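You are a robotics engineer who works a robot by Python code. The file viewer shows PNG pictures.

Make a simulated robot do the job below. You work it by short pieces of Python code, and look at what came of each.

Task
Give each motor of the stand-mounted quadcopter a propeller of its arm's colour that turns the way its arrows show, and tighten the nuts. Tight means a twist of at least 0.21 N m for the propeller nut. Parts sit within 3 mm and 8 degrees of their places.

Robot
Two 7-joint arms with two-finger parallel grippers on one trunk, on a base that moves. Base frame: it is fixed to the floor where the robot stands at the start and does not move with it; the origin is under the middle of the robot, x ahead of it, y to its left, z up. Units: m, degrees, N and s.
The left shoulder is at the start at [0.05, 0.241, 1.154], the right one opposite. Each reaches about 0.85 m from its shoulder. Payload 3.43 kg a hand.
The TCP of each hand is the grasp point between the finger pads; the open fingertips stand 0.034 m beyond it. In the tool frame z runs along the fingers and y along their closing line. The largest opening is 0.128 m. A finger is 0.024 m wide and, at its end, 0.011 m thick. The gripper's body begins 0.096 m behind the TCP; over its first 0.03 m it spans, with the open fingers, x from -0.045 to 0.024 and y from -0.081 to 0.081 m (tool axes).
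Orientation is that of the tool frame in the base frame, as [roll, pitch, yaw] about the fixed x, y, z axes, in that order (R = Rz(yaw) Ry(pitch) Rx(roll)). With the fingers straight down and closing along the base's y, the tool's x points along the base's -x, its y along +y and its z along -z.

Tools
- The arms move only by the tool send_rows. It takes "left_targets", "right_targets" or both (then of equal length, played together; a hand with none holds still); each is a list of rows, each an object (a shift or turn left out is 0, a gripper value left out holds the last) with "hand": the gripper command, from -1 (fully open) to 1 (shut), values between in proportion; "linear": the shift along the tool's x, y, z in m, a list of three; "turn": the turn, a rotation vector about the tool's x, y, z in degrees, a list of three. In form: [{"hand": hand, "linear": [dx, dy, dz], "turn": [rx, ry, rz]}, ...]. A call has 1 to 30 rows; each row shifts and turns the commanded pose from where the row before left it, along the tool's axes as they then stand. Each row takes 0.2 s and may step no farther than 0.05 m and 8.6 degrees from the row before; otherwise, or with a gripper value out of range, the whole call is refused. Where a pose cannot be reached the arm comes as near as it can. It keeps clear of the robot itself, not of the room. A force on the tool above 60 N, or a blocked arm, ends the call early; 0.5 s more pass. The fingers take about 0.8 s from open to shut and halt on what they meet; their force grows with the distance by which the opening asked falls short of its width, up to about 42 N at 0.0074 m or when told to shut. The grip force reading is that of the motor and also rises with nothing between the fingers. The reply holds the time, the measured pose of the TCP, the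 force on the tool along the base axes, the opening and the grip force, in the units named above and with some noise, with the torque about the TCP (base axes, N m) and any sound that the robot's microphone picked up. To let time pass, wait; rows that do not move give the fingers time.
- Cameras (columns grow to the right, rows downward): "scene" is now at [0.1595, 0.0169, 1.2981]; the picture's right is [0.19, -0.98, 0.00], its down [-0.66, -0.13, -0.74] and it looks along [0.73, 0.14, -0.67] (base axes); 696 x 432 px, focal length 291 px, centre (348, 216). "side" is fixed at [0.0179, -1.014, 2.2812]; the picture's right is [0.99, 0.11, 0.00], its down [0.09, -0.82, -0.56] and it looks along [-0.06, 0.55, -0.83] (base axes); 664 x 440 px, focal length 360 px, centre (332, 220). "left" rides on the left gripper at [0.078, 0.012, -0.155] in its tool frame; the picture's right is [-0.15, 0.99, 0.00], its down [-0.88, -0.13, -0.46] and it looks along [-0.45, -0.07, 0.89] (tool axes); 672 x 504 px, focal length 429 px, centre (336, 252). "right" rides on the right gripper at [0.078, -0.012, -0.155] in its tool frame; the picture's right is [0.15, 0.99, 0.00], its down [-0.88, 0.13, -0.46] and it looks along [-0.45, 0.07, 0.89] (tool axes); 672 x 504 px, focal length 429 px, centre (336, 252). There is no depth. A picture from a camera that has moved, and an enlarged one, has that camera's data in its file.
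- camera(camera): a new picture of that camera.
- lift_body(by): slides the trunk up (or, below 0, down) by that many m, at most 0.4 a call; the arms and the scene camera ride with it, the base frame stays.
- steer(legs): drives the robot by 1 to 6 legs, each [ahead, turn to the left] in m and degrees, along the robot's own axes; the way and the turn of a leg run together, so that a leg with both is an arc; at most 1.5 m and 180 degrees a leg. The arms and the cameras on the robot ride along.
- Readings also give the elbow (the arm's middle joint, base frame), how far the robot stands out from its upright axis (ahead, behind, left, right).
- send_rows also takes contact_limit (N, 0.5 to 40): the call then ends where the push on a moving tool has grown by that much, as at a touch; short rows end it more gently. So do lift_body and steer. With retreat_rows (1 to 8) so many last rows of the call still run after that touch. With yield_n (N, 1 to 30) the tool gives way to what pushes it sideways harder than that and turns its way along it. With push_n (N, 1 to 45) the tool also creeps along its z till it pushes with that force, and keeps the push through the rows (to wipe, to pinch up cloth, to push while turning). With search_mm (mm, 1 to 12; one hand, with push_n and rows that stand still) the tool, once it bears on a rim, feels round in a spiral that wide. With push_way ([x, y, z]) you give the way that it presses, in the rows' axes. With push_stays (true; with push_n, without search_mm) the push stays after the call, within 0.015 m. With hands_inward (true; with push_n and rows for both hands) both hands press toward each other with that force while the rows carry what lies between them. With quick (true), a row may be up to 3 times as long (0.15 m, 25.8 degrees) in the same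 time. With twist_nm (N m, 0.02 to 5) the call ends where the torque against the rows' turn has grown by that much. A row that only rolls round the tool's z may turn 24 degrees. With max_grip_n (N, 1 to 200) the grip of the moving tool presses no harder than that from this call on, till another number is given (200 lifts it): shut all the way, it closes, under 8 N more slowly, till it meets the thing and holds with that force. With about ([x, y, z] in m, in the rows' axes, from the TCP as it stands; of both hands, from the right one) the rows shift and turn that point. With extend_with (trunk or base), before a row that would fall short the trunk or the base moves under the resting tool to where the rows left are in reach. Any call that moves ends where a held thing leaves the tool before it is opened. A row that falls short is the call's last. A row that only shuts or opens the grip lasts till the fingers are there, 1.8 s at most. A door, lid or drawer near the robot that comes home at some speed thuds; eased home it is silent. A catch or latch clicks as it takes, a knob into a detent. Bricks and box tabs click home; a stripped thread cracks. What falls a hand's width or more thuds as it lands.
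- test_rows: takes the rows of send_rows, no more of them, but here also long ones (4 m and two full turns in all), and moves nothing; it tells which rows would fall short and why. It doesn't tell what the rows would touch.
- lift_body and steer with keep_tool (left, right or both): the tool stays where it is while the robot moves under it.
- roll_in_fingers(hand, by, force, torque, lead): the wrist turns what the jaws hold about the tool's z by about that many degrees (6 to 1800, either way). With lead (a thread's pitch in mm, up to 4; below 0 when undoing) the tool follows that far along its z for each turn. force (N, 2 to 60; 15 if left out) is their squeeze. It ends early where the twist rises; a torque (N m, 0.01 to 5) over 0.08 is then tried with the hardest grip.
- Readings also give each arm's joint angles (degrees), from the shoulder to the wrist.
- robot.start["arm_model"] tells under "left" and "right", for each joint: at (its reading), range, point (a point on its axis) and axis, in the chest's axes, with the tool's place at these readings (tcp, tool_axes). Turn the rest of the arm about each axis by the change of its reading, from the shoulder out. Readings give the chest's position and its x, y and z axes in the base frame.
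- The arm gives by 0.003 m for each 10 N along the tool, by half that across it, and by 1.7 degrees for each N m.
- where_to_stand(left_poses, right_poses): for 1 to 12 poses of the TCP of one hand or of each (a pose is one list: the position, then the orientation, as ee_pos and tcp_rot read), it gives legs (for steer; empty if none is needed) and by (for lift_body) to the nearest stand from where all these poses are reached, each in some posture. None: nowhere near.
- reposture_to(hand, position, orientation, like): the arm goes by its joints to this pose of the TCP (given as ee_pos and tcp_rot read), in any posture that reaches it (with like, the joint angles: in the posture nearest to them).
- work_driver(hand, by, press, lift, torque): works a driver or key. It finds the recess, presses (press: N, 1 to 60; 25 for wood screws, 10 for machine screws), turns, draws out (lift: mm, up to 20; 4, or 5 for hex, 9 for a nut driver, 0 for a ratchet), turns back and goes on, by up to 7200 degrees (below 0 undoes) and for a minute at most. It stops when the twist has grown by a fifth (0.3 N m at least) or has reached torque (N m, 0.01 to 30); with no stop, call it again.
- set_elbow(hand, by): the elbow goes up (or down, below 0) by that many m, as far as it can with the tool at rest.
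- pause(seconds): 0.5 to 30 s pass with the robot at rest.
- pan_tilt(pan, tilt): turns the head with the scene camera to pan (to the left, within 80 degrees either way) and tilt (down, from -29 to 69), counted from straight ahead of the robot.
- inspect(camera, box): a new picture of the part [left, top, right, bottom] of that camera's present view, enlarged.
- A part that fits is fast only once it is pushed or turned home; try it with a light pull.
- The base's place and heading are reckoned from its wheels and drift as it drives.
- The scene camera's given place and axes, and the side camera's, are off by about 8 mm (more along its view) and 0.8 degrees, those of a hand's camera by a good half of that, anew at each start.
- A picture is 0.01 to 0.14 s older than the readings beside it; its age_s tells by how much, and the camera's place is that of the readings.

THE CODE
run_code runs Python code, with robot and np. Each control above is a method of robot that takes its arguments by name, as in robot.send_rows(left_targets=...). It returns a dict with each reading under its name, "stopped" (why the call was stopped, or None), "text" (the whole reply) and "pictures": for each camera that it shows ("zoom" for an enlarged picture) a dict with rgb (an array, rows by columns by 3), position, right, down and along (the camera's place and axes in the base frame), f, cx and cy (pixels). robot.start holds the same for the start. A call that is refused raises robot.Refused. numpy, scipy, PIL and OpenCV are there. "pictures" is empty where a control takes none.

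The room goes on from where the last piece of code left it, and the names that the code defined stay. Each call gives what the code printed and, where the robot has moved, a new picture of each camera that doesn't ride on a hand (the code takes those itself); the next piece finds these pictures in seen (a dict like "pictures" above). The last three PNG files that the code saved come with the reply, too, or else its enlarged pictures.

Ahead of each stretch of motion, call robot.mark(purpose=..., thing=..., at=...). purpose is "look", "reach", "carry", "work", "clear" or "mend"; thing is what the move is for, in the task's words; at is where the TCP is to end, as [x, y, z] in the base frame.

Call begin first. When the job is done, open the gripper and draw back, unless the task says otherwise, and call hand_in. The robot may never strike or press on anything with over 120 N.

Request:
begin()

```text
The code runs in /workdir/runs/start0.
clock: 0.0
left_ee_pos: [0.5223, 0.1825, 1.1159]
left_tcp_rot: [-180.0, 0.0, 180.0]
left_wrist_force: [0.4, -0.3, -0.1]
left_wrist_torque: [0.02, 0.0, -0.01]
left_opening: 0.128
left_grip_force: 0.0
left_joint angles: [108.0, 28.9, -81.8, 72.6, -79.3, 110.6, -133.2]
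left_elbow: [0.3179, 0.3744, 1.2421]
right_ee_pos: [0.4114, -0.1599, 1.1908]
right_tcp_rot: [179.9, 0.0, 179.8]
right_wrist_force: [-0.5, -0.1, 0.8]
right_wrist_torque: [0.02, -0.02, 0.0]
right_opening: 0.1279
right_grip_force: 0.0
right_joint angles: [119.7, 33.3, -79.4, 90.0, -62.8, 115.2, -114.6]
right_elbow: [0.2835, -0.395, 1.293]
trunk travel left (down, up): [-0.325, 0.076]
robot x, y, heading: [0.0018, 0.0042, -0.1]
stands out: [0.57, 0.28, 0.441, 0.462]
chest position: [0.0001, 0.0006, 1.1536]
chest axes: [[1.0, 0.0, 0.0], [0.0, 1.0, 0.0], [0.0, 0.0, 1.0]]
head pan, tilt: [10.7, 42.4]
at 0 s; pictures: scene, side
```

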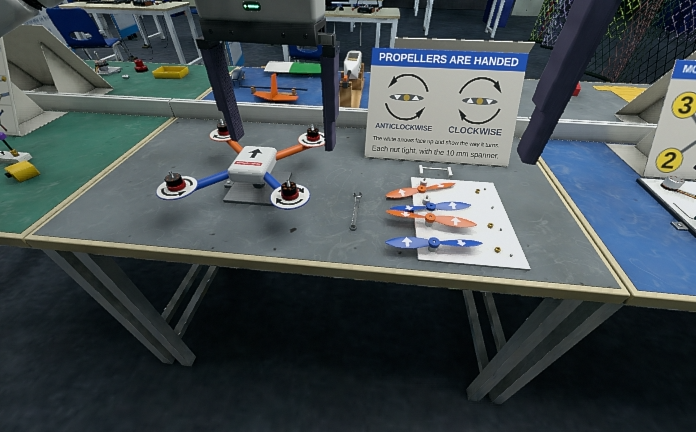

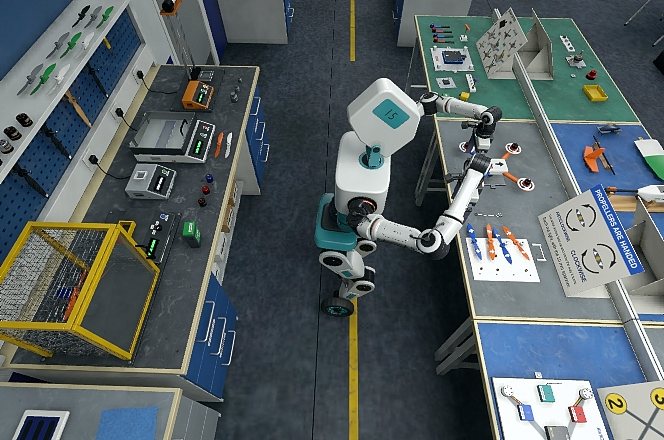

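```python
from PIL import Image
import json
print(robot.start.keys())
print(robot.start['arm_model'])
def save(p,name):
    Image.fromarray(np.asarray(p['rgb']).astype(np.uint8)).save(name)
Z={}
def zoom(cam,box,name):
    r=robot.inspect(camera=cam,box=box)
    p=r['pictures']['zoom']; Z[name]=p
    save(p,name+'.png')
    print(name,p['rgb'].shape,{k:v for k,v in p.items() if k!='rgb'})
    return p
zoom('scene',[145,110,335,230],'z_quad')
zoom('scene',[375,160,535,275],'z_props')
zoom('scene',[360,40,535,170],'z_sign')
```

```text
dict_keys(['stopped', 'text', 'clock', 'left_ee_pos', 'left_tcp_rot', 'left_wrist_force', 'left_wrist_torque', 'left_opening', 'left_grip_force', 'left_joint angles', 'left_elbow', 'right_ee_pos', 'right_tcp_rot', 'right_wrist_force', 'right_wrist_torque', 'right_opening', 'right_grip_force', 'right_joint angles', 'right_elbow', 'trunk travel left (down, up)', 'robot x, y, heading', 'stands out', 'chest position', 'chest axes', 'head pan, tilt', 'pictures', 'arm_model'])
{'left': {'at': [107.98, 28.9, -81.75, 72.61, -79.33, 110.6, -133.17], 'range': [[-66.0, 170.0], [-23.0, 147.0], [-147.0, 147.0], [2.0, 144.0], [-164.0, 164.0], [-115.0, 115.0], [-172.0, 172.0]], 'point': [[0.05, 0.1767, 0.0], [0.05, 0.2411, 0.0], [0.1274, 0.2861, 0.0251], [0.3164, 0.3736, 0.0894], [0.3913, 0.3225, 0.1267], [0.522, 0.1833, 0.1985], [0.522, 0.1833, 0.1435]], 'axis': [[0.0, -1.0, 0.0], [-0.3086, 0.0, 0.9512], [-0.8328, -0.4832, -0.2702], [0.3714, -0.1256, -0.9199], [-0.6408, 0.6824, -0.3518], [0.7291, 0.6844, -0.0004], [0.0003, 0.0003, 1.0]], 'slides': [False, False, False, False, False, False, False], 'tcp': [0.522, 0.1832, -0.0375], 'tool_axes': [[-1.0, -0.0004, 0.0003], [-0.0004, 1.0, -0.0003], [-0.0003, -0.0003, -1.0]]}, 'right': {'at': [119.66, 33.29, -79.42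, 89.96, -62.78, 115.16, -114.58], 'range': [[-66.0, 170.0], [-23.0, 147.0], [-147.0, 147.0], [2.0, 144.0], [-164.0, 164.0], [-115.0, 115.0], [-172.0, 172.0]], 'point': [[0.05, -0.1768, 0.0], [0.05, -0.2412, 0.0], [0.1175, -0.2922, 0.0385], [0.2827, -0.3949, 0.1368], [0.3336, -0.327, 0.186], [0.4108, -0.1595, 0.2731], [0.4108, -0.1594, 0.2181]], 'axis': [[0.0, -1.0, 0.0], [0.4949, 0.0, -0.8689], [0.7263, -0.5489, 0.4137], [-0.5741, -0.1534, 0.8043], [0.3785, 0.8213, 0.4268], [-0.9082, 0.4185, 0.0003], [0.0005, 0.0018, -1.0]], 'slides': [False, False, False, False, False, False, False], 'tcp': [0.4109, -0.1591, 0.0371], 'tool_axes': [[-1.0, 0.0029, -0.0005], [0.0029, 1.0, 0.0018], [0.0005, 0.0018, -1.0]]}}
z_quad (432, 696, 3) {'position': array([0.1595, 0.0169, 1.2981]), 'right': array([ 0.1857, -0.9826,  0.    ]), 'down': array([-0.6626, -0.1252, -0.7384]), 'along': array([ 0.7256,  0.1371, -0.6743]), 'f': 1046.0, 'cx': 736.8, 'cy': 381.6, 'age_s': 0.032}
z_props (432, 696, 3) {'position': array([0.1595, 0.0169, 1.2981]), 'right': array([ 0.1857, -0.9826,  0.    ]), 'down': array([-0.6626, -0.1252, -0.7384]), 'along': array([ 0.7256,  0.1371, -0.6743]), 'f': 1091.5, 'cx': -53.9, 'cy': 210.4, 'age_s': 0.032}
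z_sign (432, 696, 3) {'position': array([0.1595, 0.0169, 1.2981]), 'right': array([ 0.1857, -0.9826,  0.    ]), 'down': array([-0.6626, -0.1252, -0.7384]), 'along': array([ 0.7256,  0.1371, -0.6743]), 'f': 965.6, 'cx': 17.4, 'cy': 584.9, 'age_s': 0.032}
at 0 s; pictures: z_quad.png, z_props.png, z_sign.png
```

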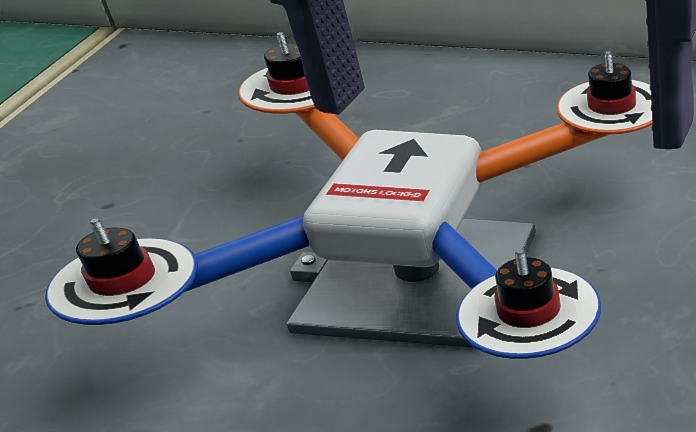

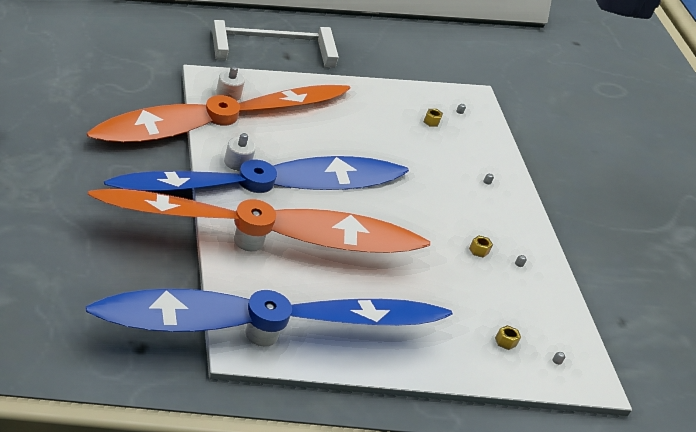

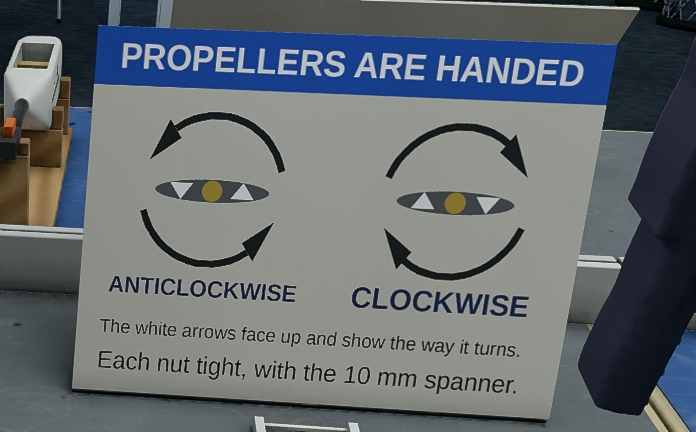

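```python
zoom('scene',[440,175,530,270],'z_nuts')
zoom('scene',[320,180,410,240],'z_spanner')
zoom('side',[440,190,560,300],'zs_board')
```

```text
z_nuts (432, 696, 3) {'position': array([0.1595, 0.0169, 1.2981]), 'right': array([ 0.1857, -0.9826,  0.    ]), 'down': array([-0.6626, -0.1252, -0.7384]), 'along': array([ 0.7256,  0.1371, -0.6743]), 'f': 1321.3, 'cx': -275.0, 'cy': 186.4, 'age_s': 0.032}
z_spanner (432, 696, 3) {'position': array([0.1595, 0.0169, 1.2981]), 'right': array([ 0.1857, -0.9826,  0.    ]), 'down': array([-0.6626, -0.1252, -0.7384]), 'along': array([ 0.7256,  0.1371, -0.6743]), 'f': 2092.0, 'cx': 225.6, 'cy': 259.2, 'age_s': 0.032}
zs_board (440, 664, 3) {'position': array([ 0.0179, -1.014 ,  2.2812]), 'right': array([0.9937, 0.1121, 0.    ]), 'down': array([ 0.093 , -0.8247, -0.5579]), 'along': array([-0.0625,  0.5544, -0.8299]), 'f': 1439.4, 'cx': -340.0, 'cy': 120.0, 'age_s': 0.074}
at 0 s; pictures: z_nuts.png, z_spanner.png, zs_board.png
```

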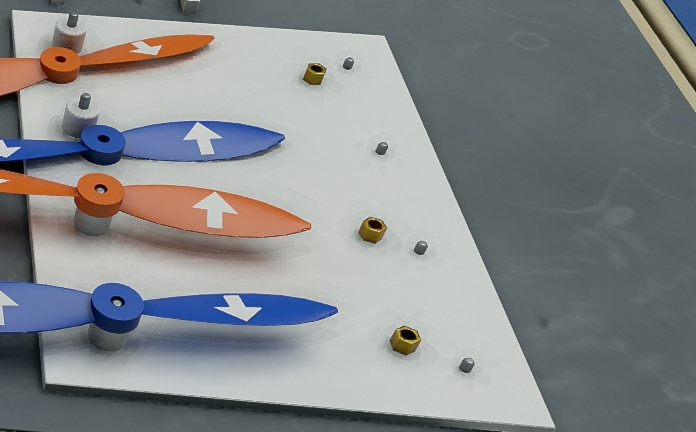

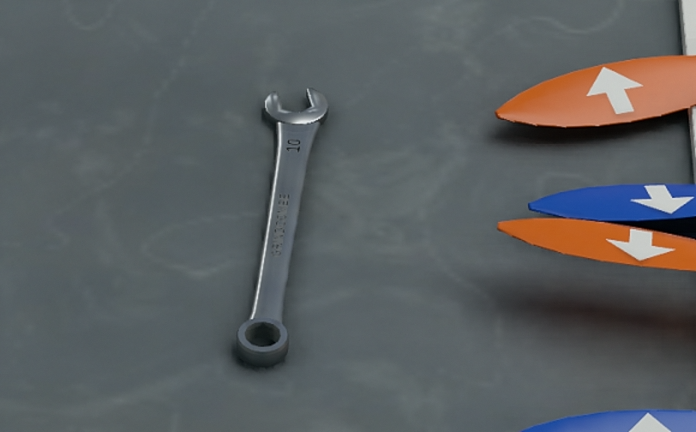

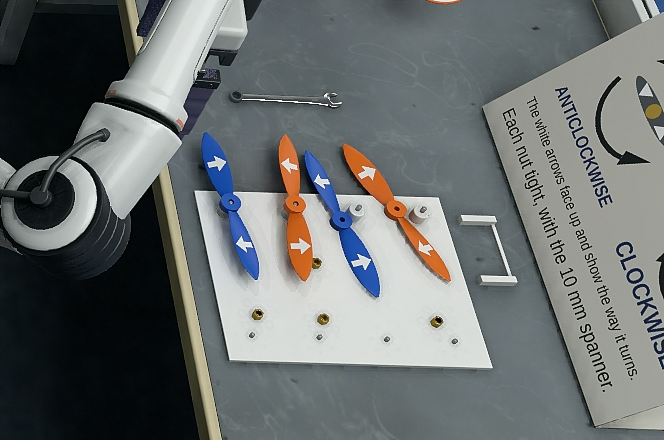

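```python
def cam(c,name):
    r=robot.camera(camera=c); p=r['pictures'][c]; Z[name]=p; save(p,name+'.png')
    print(name,{k:v for k,v in p.items() if k!='rgb'})
    return p
cam('left','l0'); cam('right','r0')
zoom('side',[440,120,560,220],'zs_quad')
```

```text
l0 {'position': array([0.445 , 0.1927, 1.2714]), 'right': array([1.461e-01, 9.893e-01, 8.000e-04]), 'down': array([ 0.8803, -0.1304,  0.456 ]), 'along': array([ 0.4513, -0.0659, -0.89  ]), 'f': 429.2, 'cx': 336.0, 'cy': 252.0, 'age_s': 0.022}
r0 {'position': array([ 0.3331, -0.1719,  1.3458]), 'right': array([-0.1442,  0.9895,  0.0017]), 'down': array([0.8807, 0.1276, 0.4562]), 'along': array([ 0.4513,  0.0673, -0.8899]), 'f': 429.2, 'cx': 336.0, 'cy': 252.0, 'age_s': 0.034}
zs_quad (440, 664, 3) {'position': array([ 0.0179, -1.014 ,  2.2812]), 'right': array([0.9937, 0.1121, 0.    ]), 'down': array([ 0.093 , -0.8247, -0.5579]), 'along': array([-0.0625,  0.5544, -0.8299]), 'f': 1583.4, 'cx': -407.2, 'cy': 440.0, 'age_s': 0.074}
at 0 s; pictures: l0.png, r0.png, zs_quad.png
```

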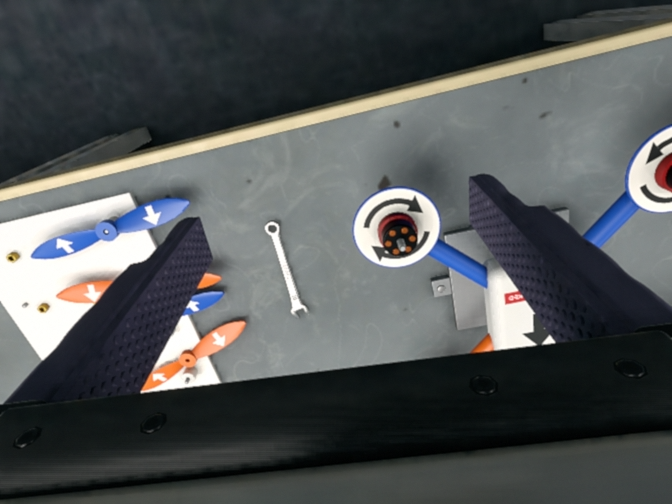

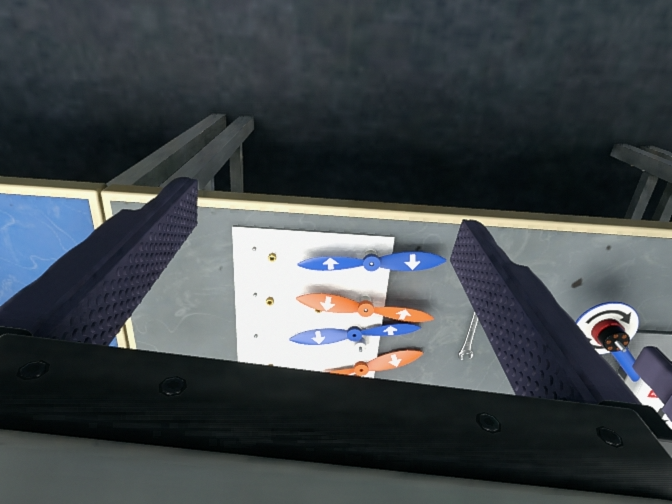

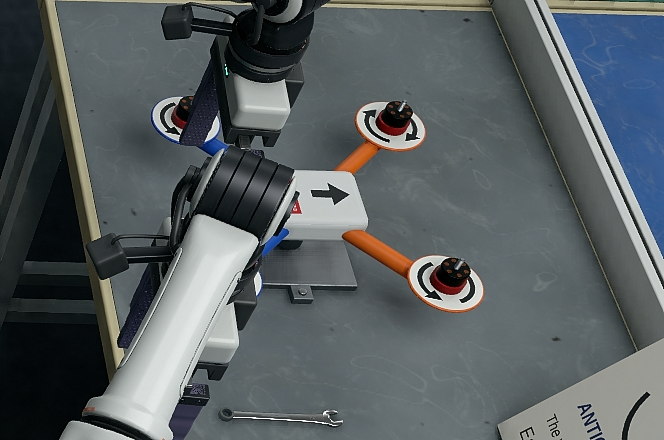

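```python
zoom('right',[225,220,455,385],'r0_board')
zoom('left',[0,190,260,390],'l0_board')
zoom('left',[240,170,460,330],'l0_mot')
```

```text
r0_board (504, 672, 3) {'position': array([ 0.3331, -0.1719,  1.3458]), 'right': array([-0.1442,  0.9895,  0.0017]), 'down': array([0.8807, 0.1276, 0.4562]), 'along': array([ 0.4513,  0.0673, -0.8899]), 'f': 1254.0, 'cx': 324.3, 'cy': 104.5, 'age_s': 0.034}
l0_board (504, 672, 3) {'position': array([0.445 , 0.1927, 1.2714]), 'right': array([1.461e-01, 9.893e-01, 8.000e-04]), 'down': array([ 0.8803, -0.1304,  0.456 ]), 'along': array([ 0.4513, -0.0659, -0.89  ]), 'f': 1081.6, 'cx': 846.7, 'cy': 156.2, 'age_s': 0.022}
l0_mot (504, 672, 3) {'position': array([0.445 , 0.1927, 1.2714]), 'right': array([1.461e-01, 9.893e-01, 8.000e-04]), 'down': array([ 0.8803, -0.1304,  0.456 ]), 'along': array([ 0.4513, -0.0659, -0.89  ]), 'f': 1311.1, 'cx': 293.2, 'cy': 258.1, 'age_s': 0.022}
at 0 s; pictures: r0_board.png, l0_board.png, l0_mot.png
```

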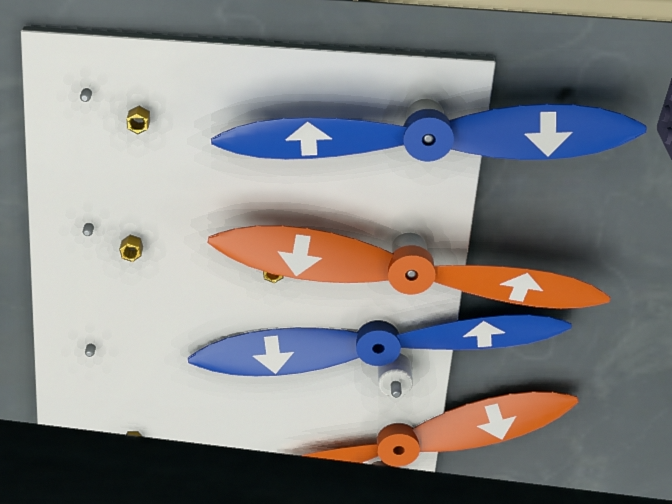

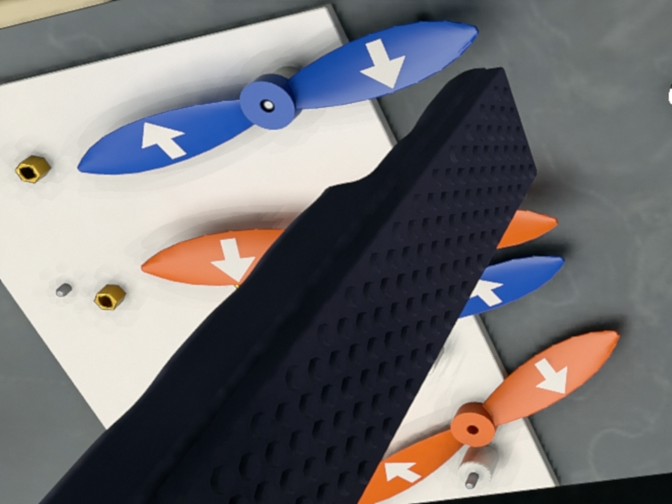

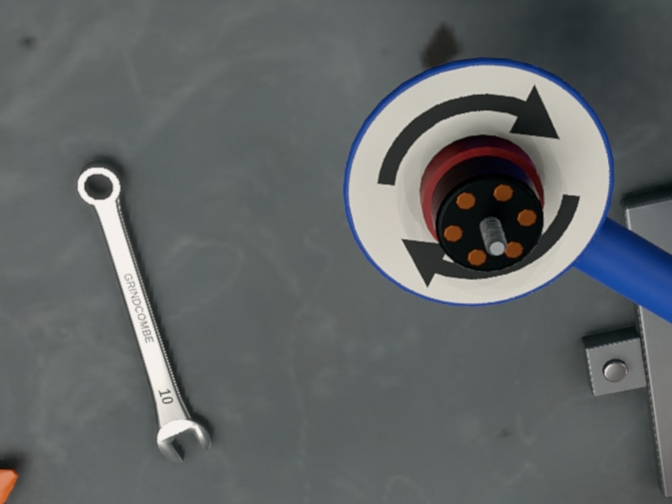

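```python
zoom('right',[555,285,672,373],'r0_mot')
zoom('side',[455,215,545,290],'zs_board2')
zoom('right',[240,235,400,355],'r0_board2')
```

```text
r0_mot (504, 672, 3) {'position': array([ 0.3331, -0.1719,  1.3458]), 'right': array([-0.1442,  0.9895,  0.0017]), 'down': array([0.8807, 0.1276, 0.4562]), 'along': array([ 0.4513,  0.0673, -0.8899]), 'f': 2458.2, 'cx': -1252.4, 'cy': -189.0, 'age_s': 0.034}
zs_board2 (440, 664, 3) {'position': array([ 0.0179, -1.014 ,  2.2812]), 'right': array([0.9937, 0.1121, 0.    ]), 'down': array([ 0.093 , -0.8247, -0.5579]), 'along': array([-0.0625,  0.5544, -0.8299]), 'f': 2111.2, 'cx': -653.6, 'cy': 29.3, 'age_s': 0.074}
r0_board2 (504, 672, 3) {'position': array([ 0.3331, -0.1719,  1.3458]), 'right': array([-0.1442,  0.9895,  0.0017]), 'down': array([0.8807, 0.1276, 0.4562]), 'along': array([ 0.4513,  0.0673, -0.8899]), 'f': 1802.7, 'cx': 403.2, 'cy': 71.4, 'age_s': 0.034}
at 0 s; pictures: r0_mot.png, zs_board2.png, r0_board2.png
```

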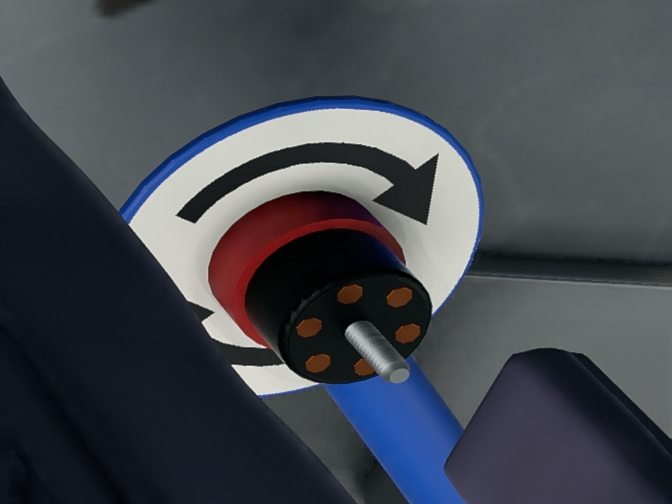

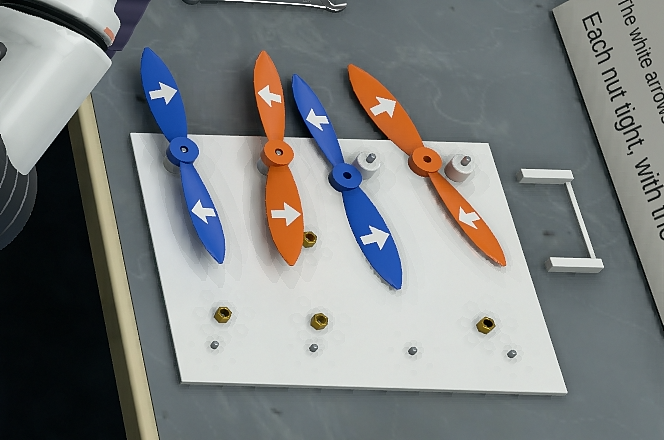

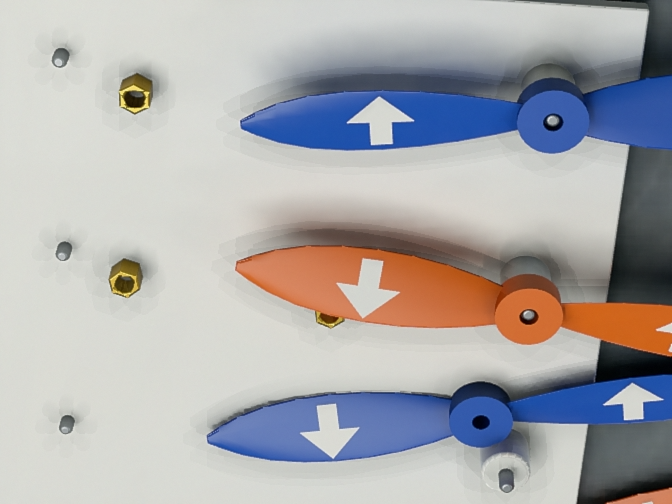

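```python
from scipy.optimize import least_squares
from scipy.spatial.transform import Rotation as Rot
import cv2
np.set_printoptions(precision=4,suppress=True,linewidth=160)
OBS={
'z_quad':dict(tNL=(96,221),bNL=(106,241),tNR=(521,254),bNR=(524,272),tFL=(280,35),bFL=(285,52),tFR=(609,54),bFR=(609,70),bolt=(308,259)),
'z_props':dict(P1=(270,305),P2=(256,212),P3=(259,171),P4=(223,105),peg3=(243,136),peg4=(233,69),cNL=(208,374),cNR=(631,409),cFR=(491,85),cFL=(183,65),P1L=(86,310),P1R=(453,313),P2L=(89,194),P2R=(431,243),P3L=(104,183),P3R=(409,170),P4L=(88,135),P4R=(350,88)),
'z_nuts':dict(N1=(406,334),N2=(373,224),N4=(316,68),pin1=(468,361),pin2=(422,244),pin3=(383,145),pin4=(349,60)),
'z_spanner':dict(ring=(262,334)),
'zs_board2':dict(P1=(183,150),P2=(279,152),P3=(346,175),P4=(427,159),N1=(224,314),N2=(320,321),N3=(310,238),N4=(487,324),pin1=(215,344),pin2=(314,347),pin3=(413,350),pin4=(513,353),peg3=(372,157),peg4=(467,158),cNL=(131,133),cNR=(181,382),cFR=(567,393),cFL=(488,143),P1L=(146,47),P1R=(221,264),P2L=(263,50),P2R=(292,266),P3L=(295,74),P3R=(400,290),P4L=(350,65),P4R=(505,266)),
'zs_quad':dict(tFL=(404,104),tFR=(461,263),bolt=(302,293),ring=(226,414)),
'r0_board':dict(P1=(428,140),P2=(411,274),P3=(378,348),P4=(398,450),peg3=(396,392),N1=(138,123),N2=(131,251),N3=(273,273),pin1=(85,97),pin2=(88,231),pin3=(90,352),cNR=(21,30),cNL=(495,61),P1R=(211,141),P1L=(647,129),P2R=(208,240),P2L=(611,299),P3R=(188,360),P3L=(572,325),P4L=(578,399)),
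'l0_board':dict(P1=(267,105),P4=(472,429),peg4=(471,484),N1=(30,171),N2=(107,299),pin2=(61,292),cNL=(331,5),P1R=(79,168),P1L=(479,31),P2R=(141,268),P2L=(557,222),P3L=(564,260),P4L=(619,334)),
'l0_mot':dict(tNR=(497,248),bNR=(490,223),ring=(99,185),bolt=(615,371)),
'r0_mot':dict(tNR=(399,375),bNR=(358,331)),
}
CAMOF={'z_quad':'scene','z_props':'scene','z_nuts':'scene','z_spanner':'scene','zs_board2':'side','zs_quad':'side','r0_board':'right','r0_mot':'right','l0_board':'left','l0_mot':'left'}
def cpose(p,d):
    R=np.array([p['right'],p['down'],p['along']],float).T
    u,s,vt=np.linalg.svd(R); R=u@vt
    return np.array(p['position'])+R@d[:3], R@Rot.from_rotvec(d[3:6]).as_matrix()
def proj(p,d,X):
    c,R=cpose(p,d); q=(np.asarray(X)-c)@R
    return np.stack([p['cx']+p['f']*q[...,0]/q[...,2],p['cy']+p['f']*q[...,1]/q[...,2]],-1)
def ray(p,d,uv):
    c,R=cpose(p,d); v=R@np.array([(uv[0]-p['cx'])/p['f'],(uv[1]-p['cy'])/p['f'],1]); return c,v/np.linalg.norm(v)
def onz(p,d,uv,z):
    c,v=ray(p,d,uv); return c+v*(z-c[2])/v[2]
cams=['scene','side','left','right']
def BA(OBS,extra=None,verbose=True):
    names=sorted({k for o in OBS.values() for k in o})
    X0=[]
    for n in names:
        im=[i for i in OBS if n in OBS[i]][0]
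        X0.append(onz(Z[im],np.zeros(6),OBS[im][n],0.87))
    x0=np.r_[np.zeros(24),np.ravel(X0)]
    def res(x):
        D={c:x[6*i:6*i+6] for i,c in enumerate(cams)}
        P={n:x[24+3*i:27+3*i] for i,n in enumerate(names)}
        r=[]
        for im,o in OBS.items():
            ks=list(o)
            r+=list(((proj(Z[im],D[CAMOF[im]],np.array([P[k] for k in ks]))-np.array([o[k] for k in ks])-0.5)/1.2).ravel())
        for c in cams:
            s=1 if c in('scene','side') else 0.55
            r+=list(D[c][:3]/(np.array([0.005,0.005,0.008])*s))+list(D[c][3:]/(np.radians(0.5)*s))
        if extra: r+=extra(P)
        return np.array(r)
    s=least_squares(res,x0,loss='soft_l1',x_scale=0.01)
    x=s.x
    D={c:x[6*i:6*i+6] for i,c in enumerate(cams)}
    P={n:x[24+3*i:27+3*i] for i,n in enumerate(names)}
    if verbose:
        print('cost',s.cost,len(s.fun))
        for c in cams: print(c,D[c][:3]*1000,np.degrees(D[c][3:]))
        for n in names: print(n,P[n])
    return D,P
def extra(P):
    r=[]
    for m in ['NL','FL','FR']:
        r.append((P['t'+m][2]-P['tNR'][2])/0.0003); r.append((P['b'+m][2]-P['bNR'][2])/0.0003)
    for m in ['NL','FL','FR','NR']:
        r+=list((P['t'+m][:2]-P['b'+m][:2])/0.0003)
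    for g in (['cNL','cNR','cFR','cFL'],['pin1','pin2','pin3','pin4'],['N1','N2','N3','N4'],['P1','P2'],['peg3','peg4']):
        for k in g[1:]: r.append((P[k][2]-P[g[0]][2])/0.0003)
    return r
D,P=BA(OBS,extra)
for a,b in [('NL','NR'),('NR','FR'),('FR','FL'),('FL','NL'),('NL','FR'),('NR','FL')]: print(a,b,np.linalg.norm(P['t'+a]-P['t'+b]))
```

```text
cost 221.3371382440587 257
scene [-1.7861  1.1181 17.2092] [-0.4591  0.3311 -0.1392]
side [ 4.3346  0.6964 -7.384 ] [0.373  0.24   0.0165]
left [-1.7954  0.857   0.2023] [0.2939 0.032  0.4468]
right [ 2.1566 -1.678  -2.4977] [-0.0639  0.0128 -0.2926]
N1 [ 0.6178 -0.2154  0.8269]
N2 [ 0.6903 -0.2129  0.8269]
N3 [ 0.6928 -0.1415  0.8269]
N4 [ 0.817  -0.2025  0.8269]
P1 [ 0.5961 -0.0822  0.8456]
P1L [0.578  0.0165 0.8418]
P1R [ 0.6143 -0.1805  0.8406]
P2 [ 0.6706 -0.0762  0.8456]
P2L [0.6727 0.0238 0.8426]
P2R [ 0.6684 -0.1762  0.8411]
P3 [ 0.7284 -0.082   0.8302]
P3L [0.7032 0.0148 0.8257]
P3R [ 0.7562 -0.1787  0.8238]
P4 [ 0.7953 -0.0595  0.8295]
P4L [0.7507 0.0297 0.8249]
P4R [ 0.8412 -0.1489  0.824 ]
bFL [0.8458 0.4919 0.9272]
bFR [0.8645 0.2429 0.9273]
bNL [0.5997 0.474  0.9272]
bNR [0.6167 0.2241 0.9272]
bolt [0.7203 0.2724 0.8545]
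cFL [ 0.8531 -0.0319  0.8188]
cFR [ 0.87   -0.2509  0.8188]
cNL [ 0.5646 -0.0536  0.8188]
cNR [ 0.5819 -0.2732  0.8188]
peg3 [ 0.7455 -0.0702  0.8428]
peg4 [ 0.8202 -0.0638  0.8428]
pin1 [ 0.6091 -0.2412  0.8243]
pin2 [ 0.6836 -0.2354  0.8243]
pin3 [ 0.7581 -0.2296  0.8243]
pin4 [ 0.833  -0.2238  0.8242]
ring [0.6288 0.0917 0.8237]
tFL [0.8458 0.4918 0.9413]
tFR [0.8645 0.2428 0.9412]
tNL [0.5997 0.474  0.9413]
tNR [0.6168 0.2242 0.9413]
NL NR 0.25036255972858024
NR FR 0.24842334677635924
FR FL 0.2497311329610044
FL NL 0.24674778406890757
NL FR 0.3515040217398195
NR FL 0.3522604081072319
at 0 s; pictures: none, as the robot has not moved
```

```python
for im,o in OBS.items():
    print(im,{k:tuple(np.round(proj(Z[im],D[CAMOF[im]],P[k])-np.array(o[k])-0.5,1)) for k in o}.__repr__().replace('np.float64',''))
print(robot.start['text'])
```

```text
z_quad {'tNL': ((0.0), (-0.1)), 'bNL': ((-0.0), (0.1)), 'tNR': ((-0.6), (-1.4)), 'bNR': ((-0.1), (1.0)), 'tFL': ((-0.0), (-0.1)), 'bFL': ((0.3), (0.7)), 'tFR': ((-0.3), (-0.8)), 'bFR': ((1.1), (1.1)), 'bolt': ((212.4), (1.5))}
z_props {'P1': ((1.0), (0.3)), 'P2': ((0.7), (0.1)), 'P3': ((0.2), (-0.5)), 'P4': ((0.2), (-0.4)), 'peg3': ((0.7), (0.3)), 'peg4': ((-0.2), (-0.4)), 'cNL': ((0.7), (-0.3)), 'cNR': ((0.4), (1.0)), 'cFR': ((-0.5), (0.3)), 'cFL': ((-0.7), (-0.2)), 'P1L': ((-0.4), (-1.0)), 'P1R': ((-1.0), (-0.7)), 'P2L': ((-1.1), (-1.7)), 'P2R': ((-0.5), (-0.5)), 'P3L': ((-0.2), (-0.6)), 'P3R': ((-1.2), (-1.2)), 'P4L': ((-1.2), (-0.5)), 'P4R': ((-0.4), (-1.2))}
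z_nuts {'N1': ((0.4), (1.2)), 'N2': ((0.5), (1.1)), 'N4': ((-0.1), (0.5)), 'pin1': ((0.1), (0.6)), 'pin2': ((-0.2), (0.3)), 'pin3': ((-0.2), (0.1)), 'pin4': ((0.2), (-0.3))}
z_spanner {'ring': ((0.1), (0.4))}
zs_board2 {'P1': ((1.2), (-0.3)), 'P2': ((-0.4), (0.3)), 'P3': ((0.2), (0.4)), 'P4': ((-0.3), (0.7)), 'N1': ((0.4), (-1.0)), 'N2': ((0.3), (-1.4)), 'N3': ((0.0), (0.2)), 'N4': ((0.4), (-0.0)), 'pin1': ((0.8), (-0.2)), 'pin2': ((0.5), (-0.3)), 'pin3': ((0.3), (-0.3)), 'pin4': ((-0.2), (-0.2)), 'peg3': ((0.1), (-0.3)), 'peg4': ((-0.2), (0.7)), 'cNL': ((-0.9), (0.1)), 'cNR': ((0.9), (-0.4)), 'cFR': ((0.0), (0.6)), 'cFL': ((-0.2), (1.2)), 'P1L': ((0.8), (0.9)), 'P1R': ((-0.6), (0.0)), 'P2L': ((-0.0), (0.7)), 'P2R': ((-0.7), (-0.3)), 'P3L': ((-0.3), (0.5)), 'P3R': ((-0.9), (0.3)), 'P4L': ((0.1), (0.4)), 'P4R': ((-0.8), (1.0))}
zs_quad {'tFL': ((0.2), (-1.1)), 'tFR': ((-0.0), (-2.2)), 'bolt': ((-5.2), (-13.4)), 'ring': ((0.6), (-1.9))}
r0_board {'P1': ((0.2), (-0.5)), 'P2': ((0.6), (0.5)), 'P3': ((0.4), (-0.5)), 'P4': ((0.5), (-0.2)), 'peg3': ((0.4), (0.2)), 'N1': ((0.1), (0.1)), 'N2': ((0.2), (0.1)), 'N3': ((0.1), (-0.0)), 'pin1': ((0.2), (0.1)), 'pin2': ((-0.4), (0.4)), 'pin3': ((-0.3), (-0.3)), 'cNR': ((0.3), (0.3)), 'cNL': ((1.9), (0.1)), 'P1R': ((-0.7), (-0.4)), 'P1L': ((-0.2), (0.2)), 'P2R': ((-0.9), (-0.4)), 'P2L': ((-0.5), (0.4)), 'P3R': ((-0.8), (-0.1)), 'P3L': ((-0.2), (0.7)), 'P4L': ((-0.3), (0.4))}
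l0_board {'P1': ((0.4), (-0.0)), 'P4': ((0.0), (0.3)), 'peg4': ((0.1), (-0.1)), 'N1': ((0.1), (0.4)), 'N2': ((0.0), (0.6)), 'pin2': ((-0.0), (-0.6)), 'cNL': ((-0.5), (0.6)), 'P1R': ((-0.1), (0.2)), 'P1L': ((-0.1), (-2.1)), 'P2R': ((0.2), (0.3)), 'P2L': ((-0.2), (-1.6)), 'P3L': ((0.0), (-0.9)), 'P4L': ((-0.4), (-0.7))}
l0_mot {'tNR': ((0.1), (-0.4)), 'bNR': ((-0.3), (2.8)), 'ring': ((-0.0), (0.1)), 'bolt': ((0.4), (0.6))}
r0_mot {'tNR': ((-0.7), (-0.4)), 'bNR': ((0.8), (-0.1))}
clock: 0.0
left_ee_pos: [0.5223, 0.1825, 1.1159]
left_tcp_rot: [-180.0, 0.0, 180.0]
left_wrist_force: [0.4, -0.3, -0.1]
left_wrist_torque: [0.02, 0.0, -0.01]
left_opening: 0.128
left_grip_force: 0.0
left_joint angles: [108.0, 28.9, -81.8, 72.6, -79.3, 110.6, -133.2]
left_elbow: [0.3179, 0.3744, 1.2421]
right_ee_pos: [0.4114, -0.1599, 1.1908]
right_tcp_rot: [179.9, 0.0, 179.8]
right_wrist_force: [-0.5, -0.1, 0.8]
right_wrist_torque: [0.02, -0.02, 0.0]
right_opening: 0.1279
right_grip_force: 0.0
right_joint angles: [119.7, 33.3, -79.4, 90.0, -62.8, 115.2, -114.6]
right_elbow: [0.2835, -0.395, 1.293]
trunk travel left (down, up): [-0.325, 0.076]
robot x, y, heading: [0.0018, 0.0042, -0.1]
stands out: [0.57, 0.28, 0.441, 0.462]
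chest position: [0.0001, 0.0006, 1.1536]
chest axes: [[1.0, 0.0, 0.0], [0.0, 1.0, 0.0], [0.0, 0.0, 1.0]]
head pan, tilt: [10.7, 42.4]
at 0 s; pictures: none, as the robot has not moved
```

```python
del OBS['z_quad']['bolt']
D,P=BA(OBS,extra)
for a,b in [('NL','NR'),('NR','FR'),('FR','FL'),('FL','NL'),('NL','FR'),('NR','FL')]: print(a,b,np.linalg.norm(P['t'+a]-P['t'+b]))
for k in '1234': 
    d=P['P'+k+'L']-P['P'+k+'R']; print(k,np.linalg.norm(d),np.degrees(np.arctan2(d[1],d[0])))
print(np.linalg.norm(P['pin4']-P['pin1'])/3)
zoom('scene',[150,160,210,205],'z_NL')
zoom('scene',[262,170,322,215],'z_NR')
zoom('scene',[410,205,470,255],'z_P1')
```

```text
cost 29.879460376194118 255
scene [-0.7596  0.6262 16.0179] [-0.4462  0.2139 -0.1135]
side [ 3.3241  0.8277 -5.5406] [ 0.3852  0.2972 -0.0032]
left [-1.2771  0.7177  0.6159] [ 0.288  -0.0463  0.3718]
right [ 1.9729 -1.5548 -3.2643] [-0.078   0.051  -0.3319]
N1 [ 0.6178 -0.2152  0.8276]
N2 [ 0.6903 -0.2127  0.8275]
N3 [ 0.6927 -0.1412  0.8276]
N4 [ 0.8169 -0.202   0.8276]
P1 [ 0.5961 -0.082   0.8463]
P1L [0.5778 0.0167 0.8426]
P1R [ 0.6143 -0.1803  0.8413]
P2 [ 0.6706 -0.076   0.8463]
P2L [0.6725 0.024  0.8434]
P2R [ 0.6684 -0.176   0.8418]
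P3 [ 0.7283 -0.0817  0.8309]
P3L [0.7029 0.015  0.8265]
P3R [ 0.7562 -0.1784  0.8245]
P4 [ 0.7951 -0.0592  0.8303]
P4L [0.7504 0.03   0.8257]
P4R [ 0.8412 -0.1485  0.8246]
bFL [0.8458 0.4928 0.9286]
bFR [0.8642 0.2433 0.9286]
bNL [0.5995 0.4747 0.9285]
bNR [0.6159 0.2239 0.9285]
bolt [0.7376 0.2773 0.8272]
cFL [ 0.8532 -0.0314  0.8195]
cFR [ 0.8699 -0.2504  0.8195]
cNL [ 0.5646 -0.0535  0.8195]
cNR [ 0.5819 -0.273   0.8195]
peg3 [ 0.7455 -0.0699  0.8435]
peg4 [ 0.82   -0.0634  0.8435]
pin1 [ 0.6091 -0.241   0.825 ]
pin2 [ 0.6836 -0.2351  0.825 ]
pin3 [ 0.758  -0.2292  0.825 ]
pin4 [ 0.8329 -0.2233  0.8249]
ring [0.6283 0.0919 0.825 ]
tFL [0.8458 0.4928 0.9426]
tFR [0.8642 0.2432 0.9425]
tNL [0.5995 0.4747 0.9426]
tNR [0.616  0.224  0.9426]
NL NR 0.25127340323219943
NR FR 0.2489619953674139
FR FL 0.2502703456102177
FL NL 0.24701847187815829
NL FR 0.351668485679535
NR FL 0.3536923530555159
1 0.20036459935137452 100.50543697629966
2 0.20000290911066765 88.8212713628703
3 0.20058753294549908 105.38987610835554
4 0.20024286642627792 116.98031602240971
0.07485412815149747
z_NL (432, 696, 3) {'position': array([0.1595, 0.0169, 1.2981]), 'right': array([ 0.1857, -0.9826,  0.    ]), 'down': array([-0.6626, -0.1252, -0.7384]), 'along': array([ 0.7256,  0.1371, -0.6743]), 'f': 2789.4, 'cx': 1960.8, 'cy': 537.6, 'age_s': 0.032}
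z_NR (432, 696, 3) {'position': array([0.1595, 0.0169, 1.2981]), 'right': array([ 0.1857, -0.9826,  0.    ]), 'down': array([-0.6626, -0.1252, -0.7384]), 'along': array([ 0.7256,  0.1371, -0.6743]), 'f': 2789.4, 'cx': 885.6, 'cy': 441.6, 'age_s': 0.032}
z_P1 (432, 696, 3) {'position': array([0.1595, 0.0169, 1.2981]), 'right': array([ 0.1857, -0.9826,  0.    ]), 'down': array([-0.6626, -0.1252, -0.7384]), 'along': array([ 0.7256,  0.1371, -0.6743]), 'f': 2510.5, 'cx': -446.9, 'cy': 95.0, 'age_s': 0.032}
at 0 s; pictures: z_NL.png, z_NR.png, z_P1.png
```

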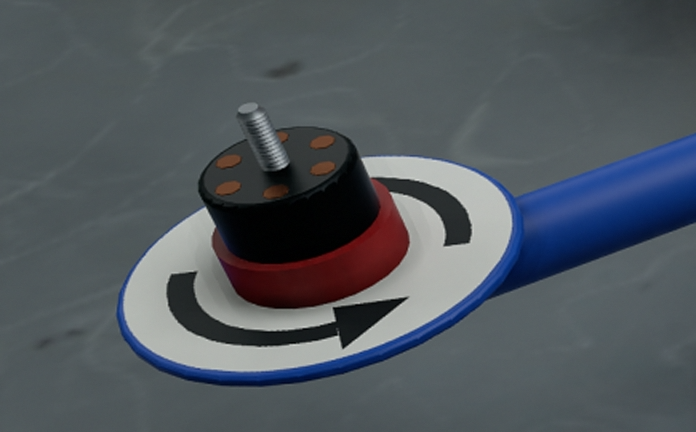

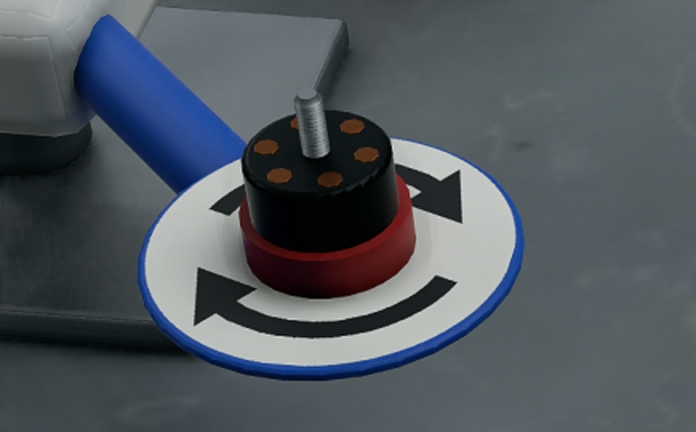

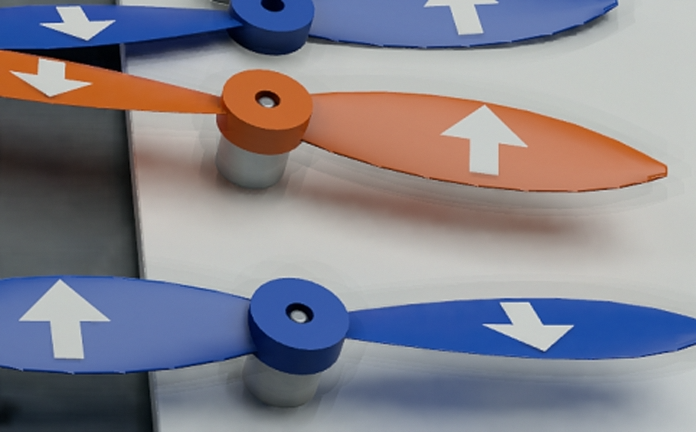

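```python
def down(yaw): return [180.,0.,yaw]
poses=[]
for k,yaw in [('P1',100),('P3',105),('P4',117)]:
    poses.append([*P[k][:2],P[k][2]+0.027]+down(yaw))
for k in ['N1','N4']:
    poses.append([*P[k][:2],0.856]+down(150))
for k in ['tNL','tNR','tFL','tFR']:
    poses.append([*P[k][:2],0.97]+down(180))
print(robot.where_to_stand(left_poses=poses)['text'])
print(robot.where_to_stand(right_poses=poses)['text'])
am=robot.start['arm_model']['left']; pt=np.array(am['point'])
print(np.linalg.norm(pt[3]-pt[1]),np.linalg.norm(pt[5]-pt[3]))
s0=robot.start['pictures']['scene']
for uv in [(25,238),(628,297),(175,118),(365,157),(508,166)]: print(uv,onz(s0,D['scene'],uv,0.815))
for uv in [(166,366),(192,366),(470,400),(497,402)]: print(uv,onz(s0,D['scene'],uv,0.0))
zoom('scene',[185,20,355,160],'z_fing')
zoom('side',[280,60,520,330],'zs_robot')
zoom('left',[440,160,672,350],'l0_fing')
```

```text
legs: [[0.0, -14.0], [0.3092, 0.0], [0.0, -1.0]]
by: 0.0
legs: [[0.0, 45.0], [0.4243, 0.0], [0.0, -15.0]]
by: -0.1
0.3106727699686601 0.30064640360396794
(25, 238) [0.4675 0.7946 0.815 ]
(628, 297) [ 0.5524 -0.4359  0.815 ]
(175, 118) [1.0777 0.8447 0.815 ]
(365, 157) [0.9414 0.1095 0.815 ]
(508, 166) [ 0.9723 -0.3109  0.815 ]
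(166, 366) [0.4871 0.8467 0.    ]
(192, 366) [0.5072 0.7403 0.    ]
(470, 400) [ 0.5936 -0.3872  0.    ]
(497, 402) [ 0.6059 -0.489   0.    ]
z_fing (432, 696, 3) {'position': array([0.1595, 0.0169, 1.2981]), 'right': array([ 0.1857, -0.9826,  0.    ]), 'down': array([-0.6626, -0.1252, -0.7384]), 'along': array([ 0.7256,  0.1371, -0.6743]), 'f': 896.6, 'cx': 588.7, 'cy': 604.8, 'age_s': 0.032}
zs_robot (440, 664, 3) {'position': array([ 0.0179, -1.014 ,  2.2812]), 'right': array([0.9937, 0.1121, 0.    ]), 'down': array([ 0.093 , -0.8247, -0.5579]), 'along': array([-0.0625,  0.5544, -0.8299]), 'f': 586.4, 'cx': 221.2, 'cy': 260.7, 'age_s': 0.074}
l0_fing (504, 672, 3) {'position': array([0.445 , 0.1927, 1.2714]), 'right': array([0.1461, 0.9893, 0.0008]), 'down': array([ 0.8803, -0.1304,  0.456 ]), 'along': array([ 0.4513, -0.0659, -0.89  ]), 'f': 1138.5, 'cx': -219.3, 'cy': 244.0, 'age_s': 0.022}
at 0 s; pictures: scene, side, z_fing.png, zs_robot.png, l0_fing.png
```

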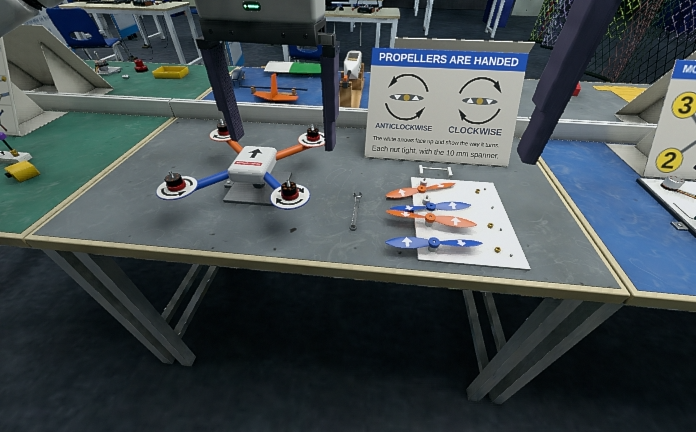

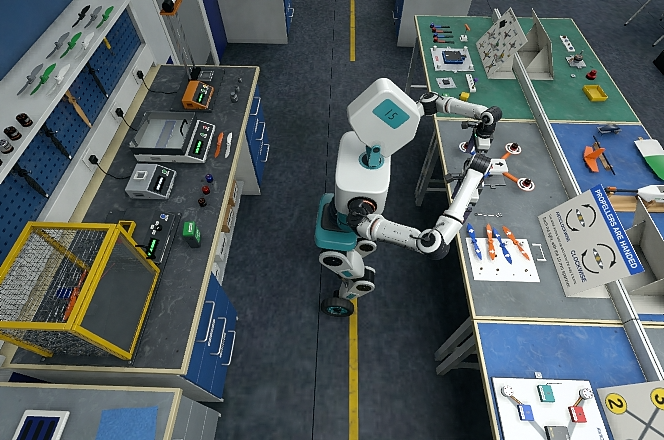

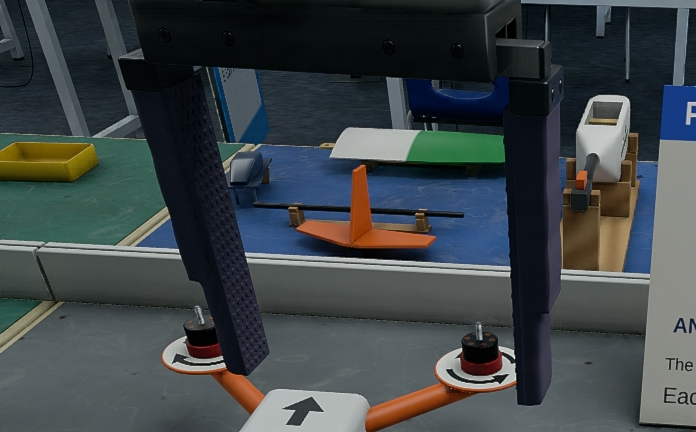

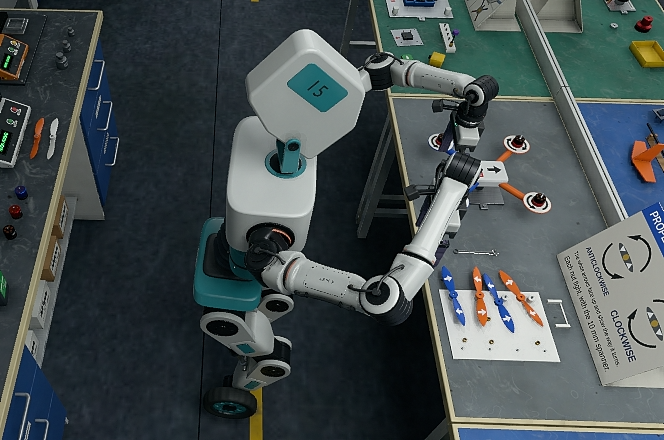

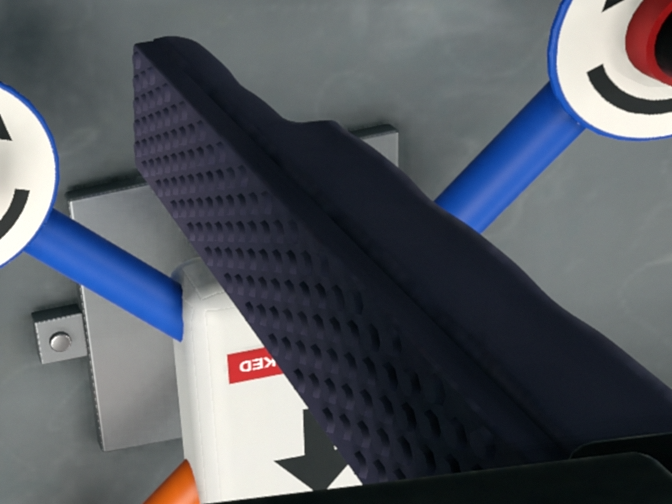

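```python
AM=robot.start['arm_model']
def fk(q,hand='left',full=False):
    m=AM[hand]; R=np.eye(3); t=np.zeros(3); pts=[]
    for i in range(7):
        p=np.array(m['point'][i]); a=np.array(m['axis'][i]); a=a/np.linalg.norm(a)
        pts.append(R@p+t)
        Ri=Rot.from_rotvec(a*np.radians(q[i]-m['at'][i])).as_matrix()
        t=R@(p-Ri@p)+t; R=R@Ri
    T=np.array(m['tool_axes']).T
    if full: return R@np.array(m['tcp'])+t,R@T,np.array(pts)
    return R@np.array(m['tcp'])+t,R@T
def Rdown(yaw): return Rot.from_euler('xyz',[180,0,yaw],degrees=True).as_matrix()
def ik(pos,R,base,q0,hand='left',cz=1.1536):
    Rb=Rot.from_euler('z',base[2],degrees=True).as_matrix(); tb=np.array([base[0],base[1],cz])
    pl=Rb.T@(np.array(pos)-tb); Rl=Rb.T@R
    rg=np.array(AM[hand]['range']); mid=rg.mean(1); half=(rg[:,1]-rg[:,0])/2
    def f(q):
        p,Rr=fk(q,hand)
        return np.r_[(p-pl)*1000,Rot.from_matrix(Rr@Rl.T).as_rotvec()*300,0.3*((q-mid)/half)**3]
    s=least_squares(f,np.clip(q0,rg[:,0]+.1,rg[:,1]-.1),bounds=(rg[:,0],rg[:,1]))
    el=Rb@fk(s.x,hand,True)[2][3]+tb
    return s.x,np.linalg.norm(s.fun[:6]),el
tg=[('P1',0.873,280),('P3',0.857,285),('P4',0.857,297),('N1',0.856,280),('N4',0.856,280),('N4',0.95,280),('tNL',0.97,300),('tNR',0.97,280),('tNR',1.02,280),('tFL',0.97,320),('tFL',1.02,320),('tFR',0.97,300),('ring',0.85,180)]
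for s,th in [(0.25,-20),(0.24,-24)]:
    a=np.radians(th); base=(s*np.sin(a)/a,s*(1-np.cos(a))/a,th); print(base)
    q=np.array([108,29,-82,73,-79,110,-30.])
    for k,z,yaw in tg:
        qq,e,el=ik([*P[k][:2],z],Rdown(yaw),base,q); print(k,z,np.round(qq),round(e,1),el)
```

```text
(np.float64(0.24495388401275411), np.float64(-0.04319197878078043), -20)
P1 0.873 [  95.   30. -104.  121.  -92.   78.   31.] 0.0 [0.6828 0.1988 1.1723]
P3 0.857 [  90.   32. -101.   96.  -91.   79.   10.] 0.0 [0.682  0.2096 1.1506]
P4 0.857 [  89.   32. -100.   84.  -90.   80.    8.] 0.0 [0.6813 0.2139 1.146 ]
N1 0.856 [  91.    6. -102.   91.  -89.   78.   24.] 0.0 [0.6711 0.074  1.1543]
N4 0.856 [ 86.   2. -97.  45. -88.  82. -17.] 0.0 [0.6628 0.0532 1.1306]
N4 0.95 [ 97.   3. -99.  46. -78.  89. -17.] 0.0 [0.6625 0.0559 1.1897]
tNL 0.97 [ 59. 132. -71. 109. -73.  79. -61.] 0.0 [0.3043 0.4505 1.2577]
tNR 0.97 [ 29. 116. -28. 138. -72.  76. -26.] 0.0 [0.4271 0.4477 1.2741]
tNR 1.02 [ 31. 119. -20. 135. -63.  82. -29.] 0.0 [0.4135 0.444  1.2872]
tFL 0.97 [100.  77. -92.  47. -94.  97. -51.] 0.0 [0.5574 0.4169 1.1683]
tFL 1.02 [112.  74. -97.  43. -96. 103. -53.] 0.0 [0.565  0.409  1.1887]
tFR 0.97 [103.  67. -98.  78. -86.  94. -29.] 0.0 [0.5978 0.3803 1.1818]
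ring 0.85 [  78.   69.  -92.  134. -103.   83.  -94.] 0.0 [0.5905 0.3877 1.1249]
(np.float64(0.23304293021562308), np.float64(-0.049534803968139765), -24)
P1 0.873 [  94.   37. -103.  124.  -94.   79.   31.] 0.0 [0.6832 0.2    1.1663]
P3 0.857 [  89.   39. -100.   99.  -92.   80.   10.] 0.0 [0.6816 0.2101 1.1476]
P4 0.857 [ 89.  39. -99.  86. -91.  80.   8.] 0.0 [0.6807 0.214  1.144 ]
N1 0.856 [  91.   13. -103.   95.  -90.   78.   26.] 0.0 [0.6775 0.0723 1.1563]
N4 0.856 [ 87.  10. -98.  51. -87.  82. -15.] 0.0 [0.6729 0.0584 1.1342]
N4 0.95 [  98.   11. -101.   53.  -78.   88.  -15.] 0.0 [0.6716 0.061  1.1938]
tNL 0.97 [ 62. 135. -75. 107. -73.  79. -64.] 0.0 [0.3056 0.4351 1.2554]
tNR 0.97 [ 42. 119. -42. 138. -73.  77. -30.] 0.0 [0.4132 0.4374 1.2668]
tNR 1.02 [ 43. 122. -32. 135. -64.  84. -32.] 0.0 [0.402  0.434  1.2778]
tFL 0.97 [ 99.  81. -89.  42. -97.  98. -55.] 0.0 [0.5632 0.3986 1.1653]
tFL 1.02 [ 113.   77.  -95.   38. -101.  104.  -57.] 0.0 [0.5724 0.3896 1.1854]
tFR 0.97 [102.  73. -96.  78. -88.  96. -31.] 0.0 [0.5942 0.3714 1.1739]
ring 0.85 [  71.   76.  -85.  136. -103.   83.  -96.] 0.0 [0.5775 0.3858 1.1245]
at 0 s; pictures: none, as the robot has not moved
```

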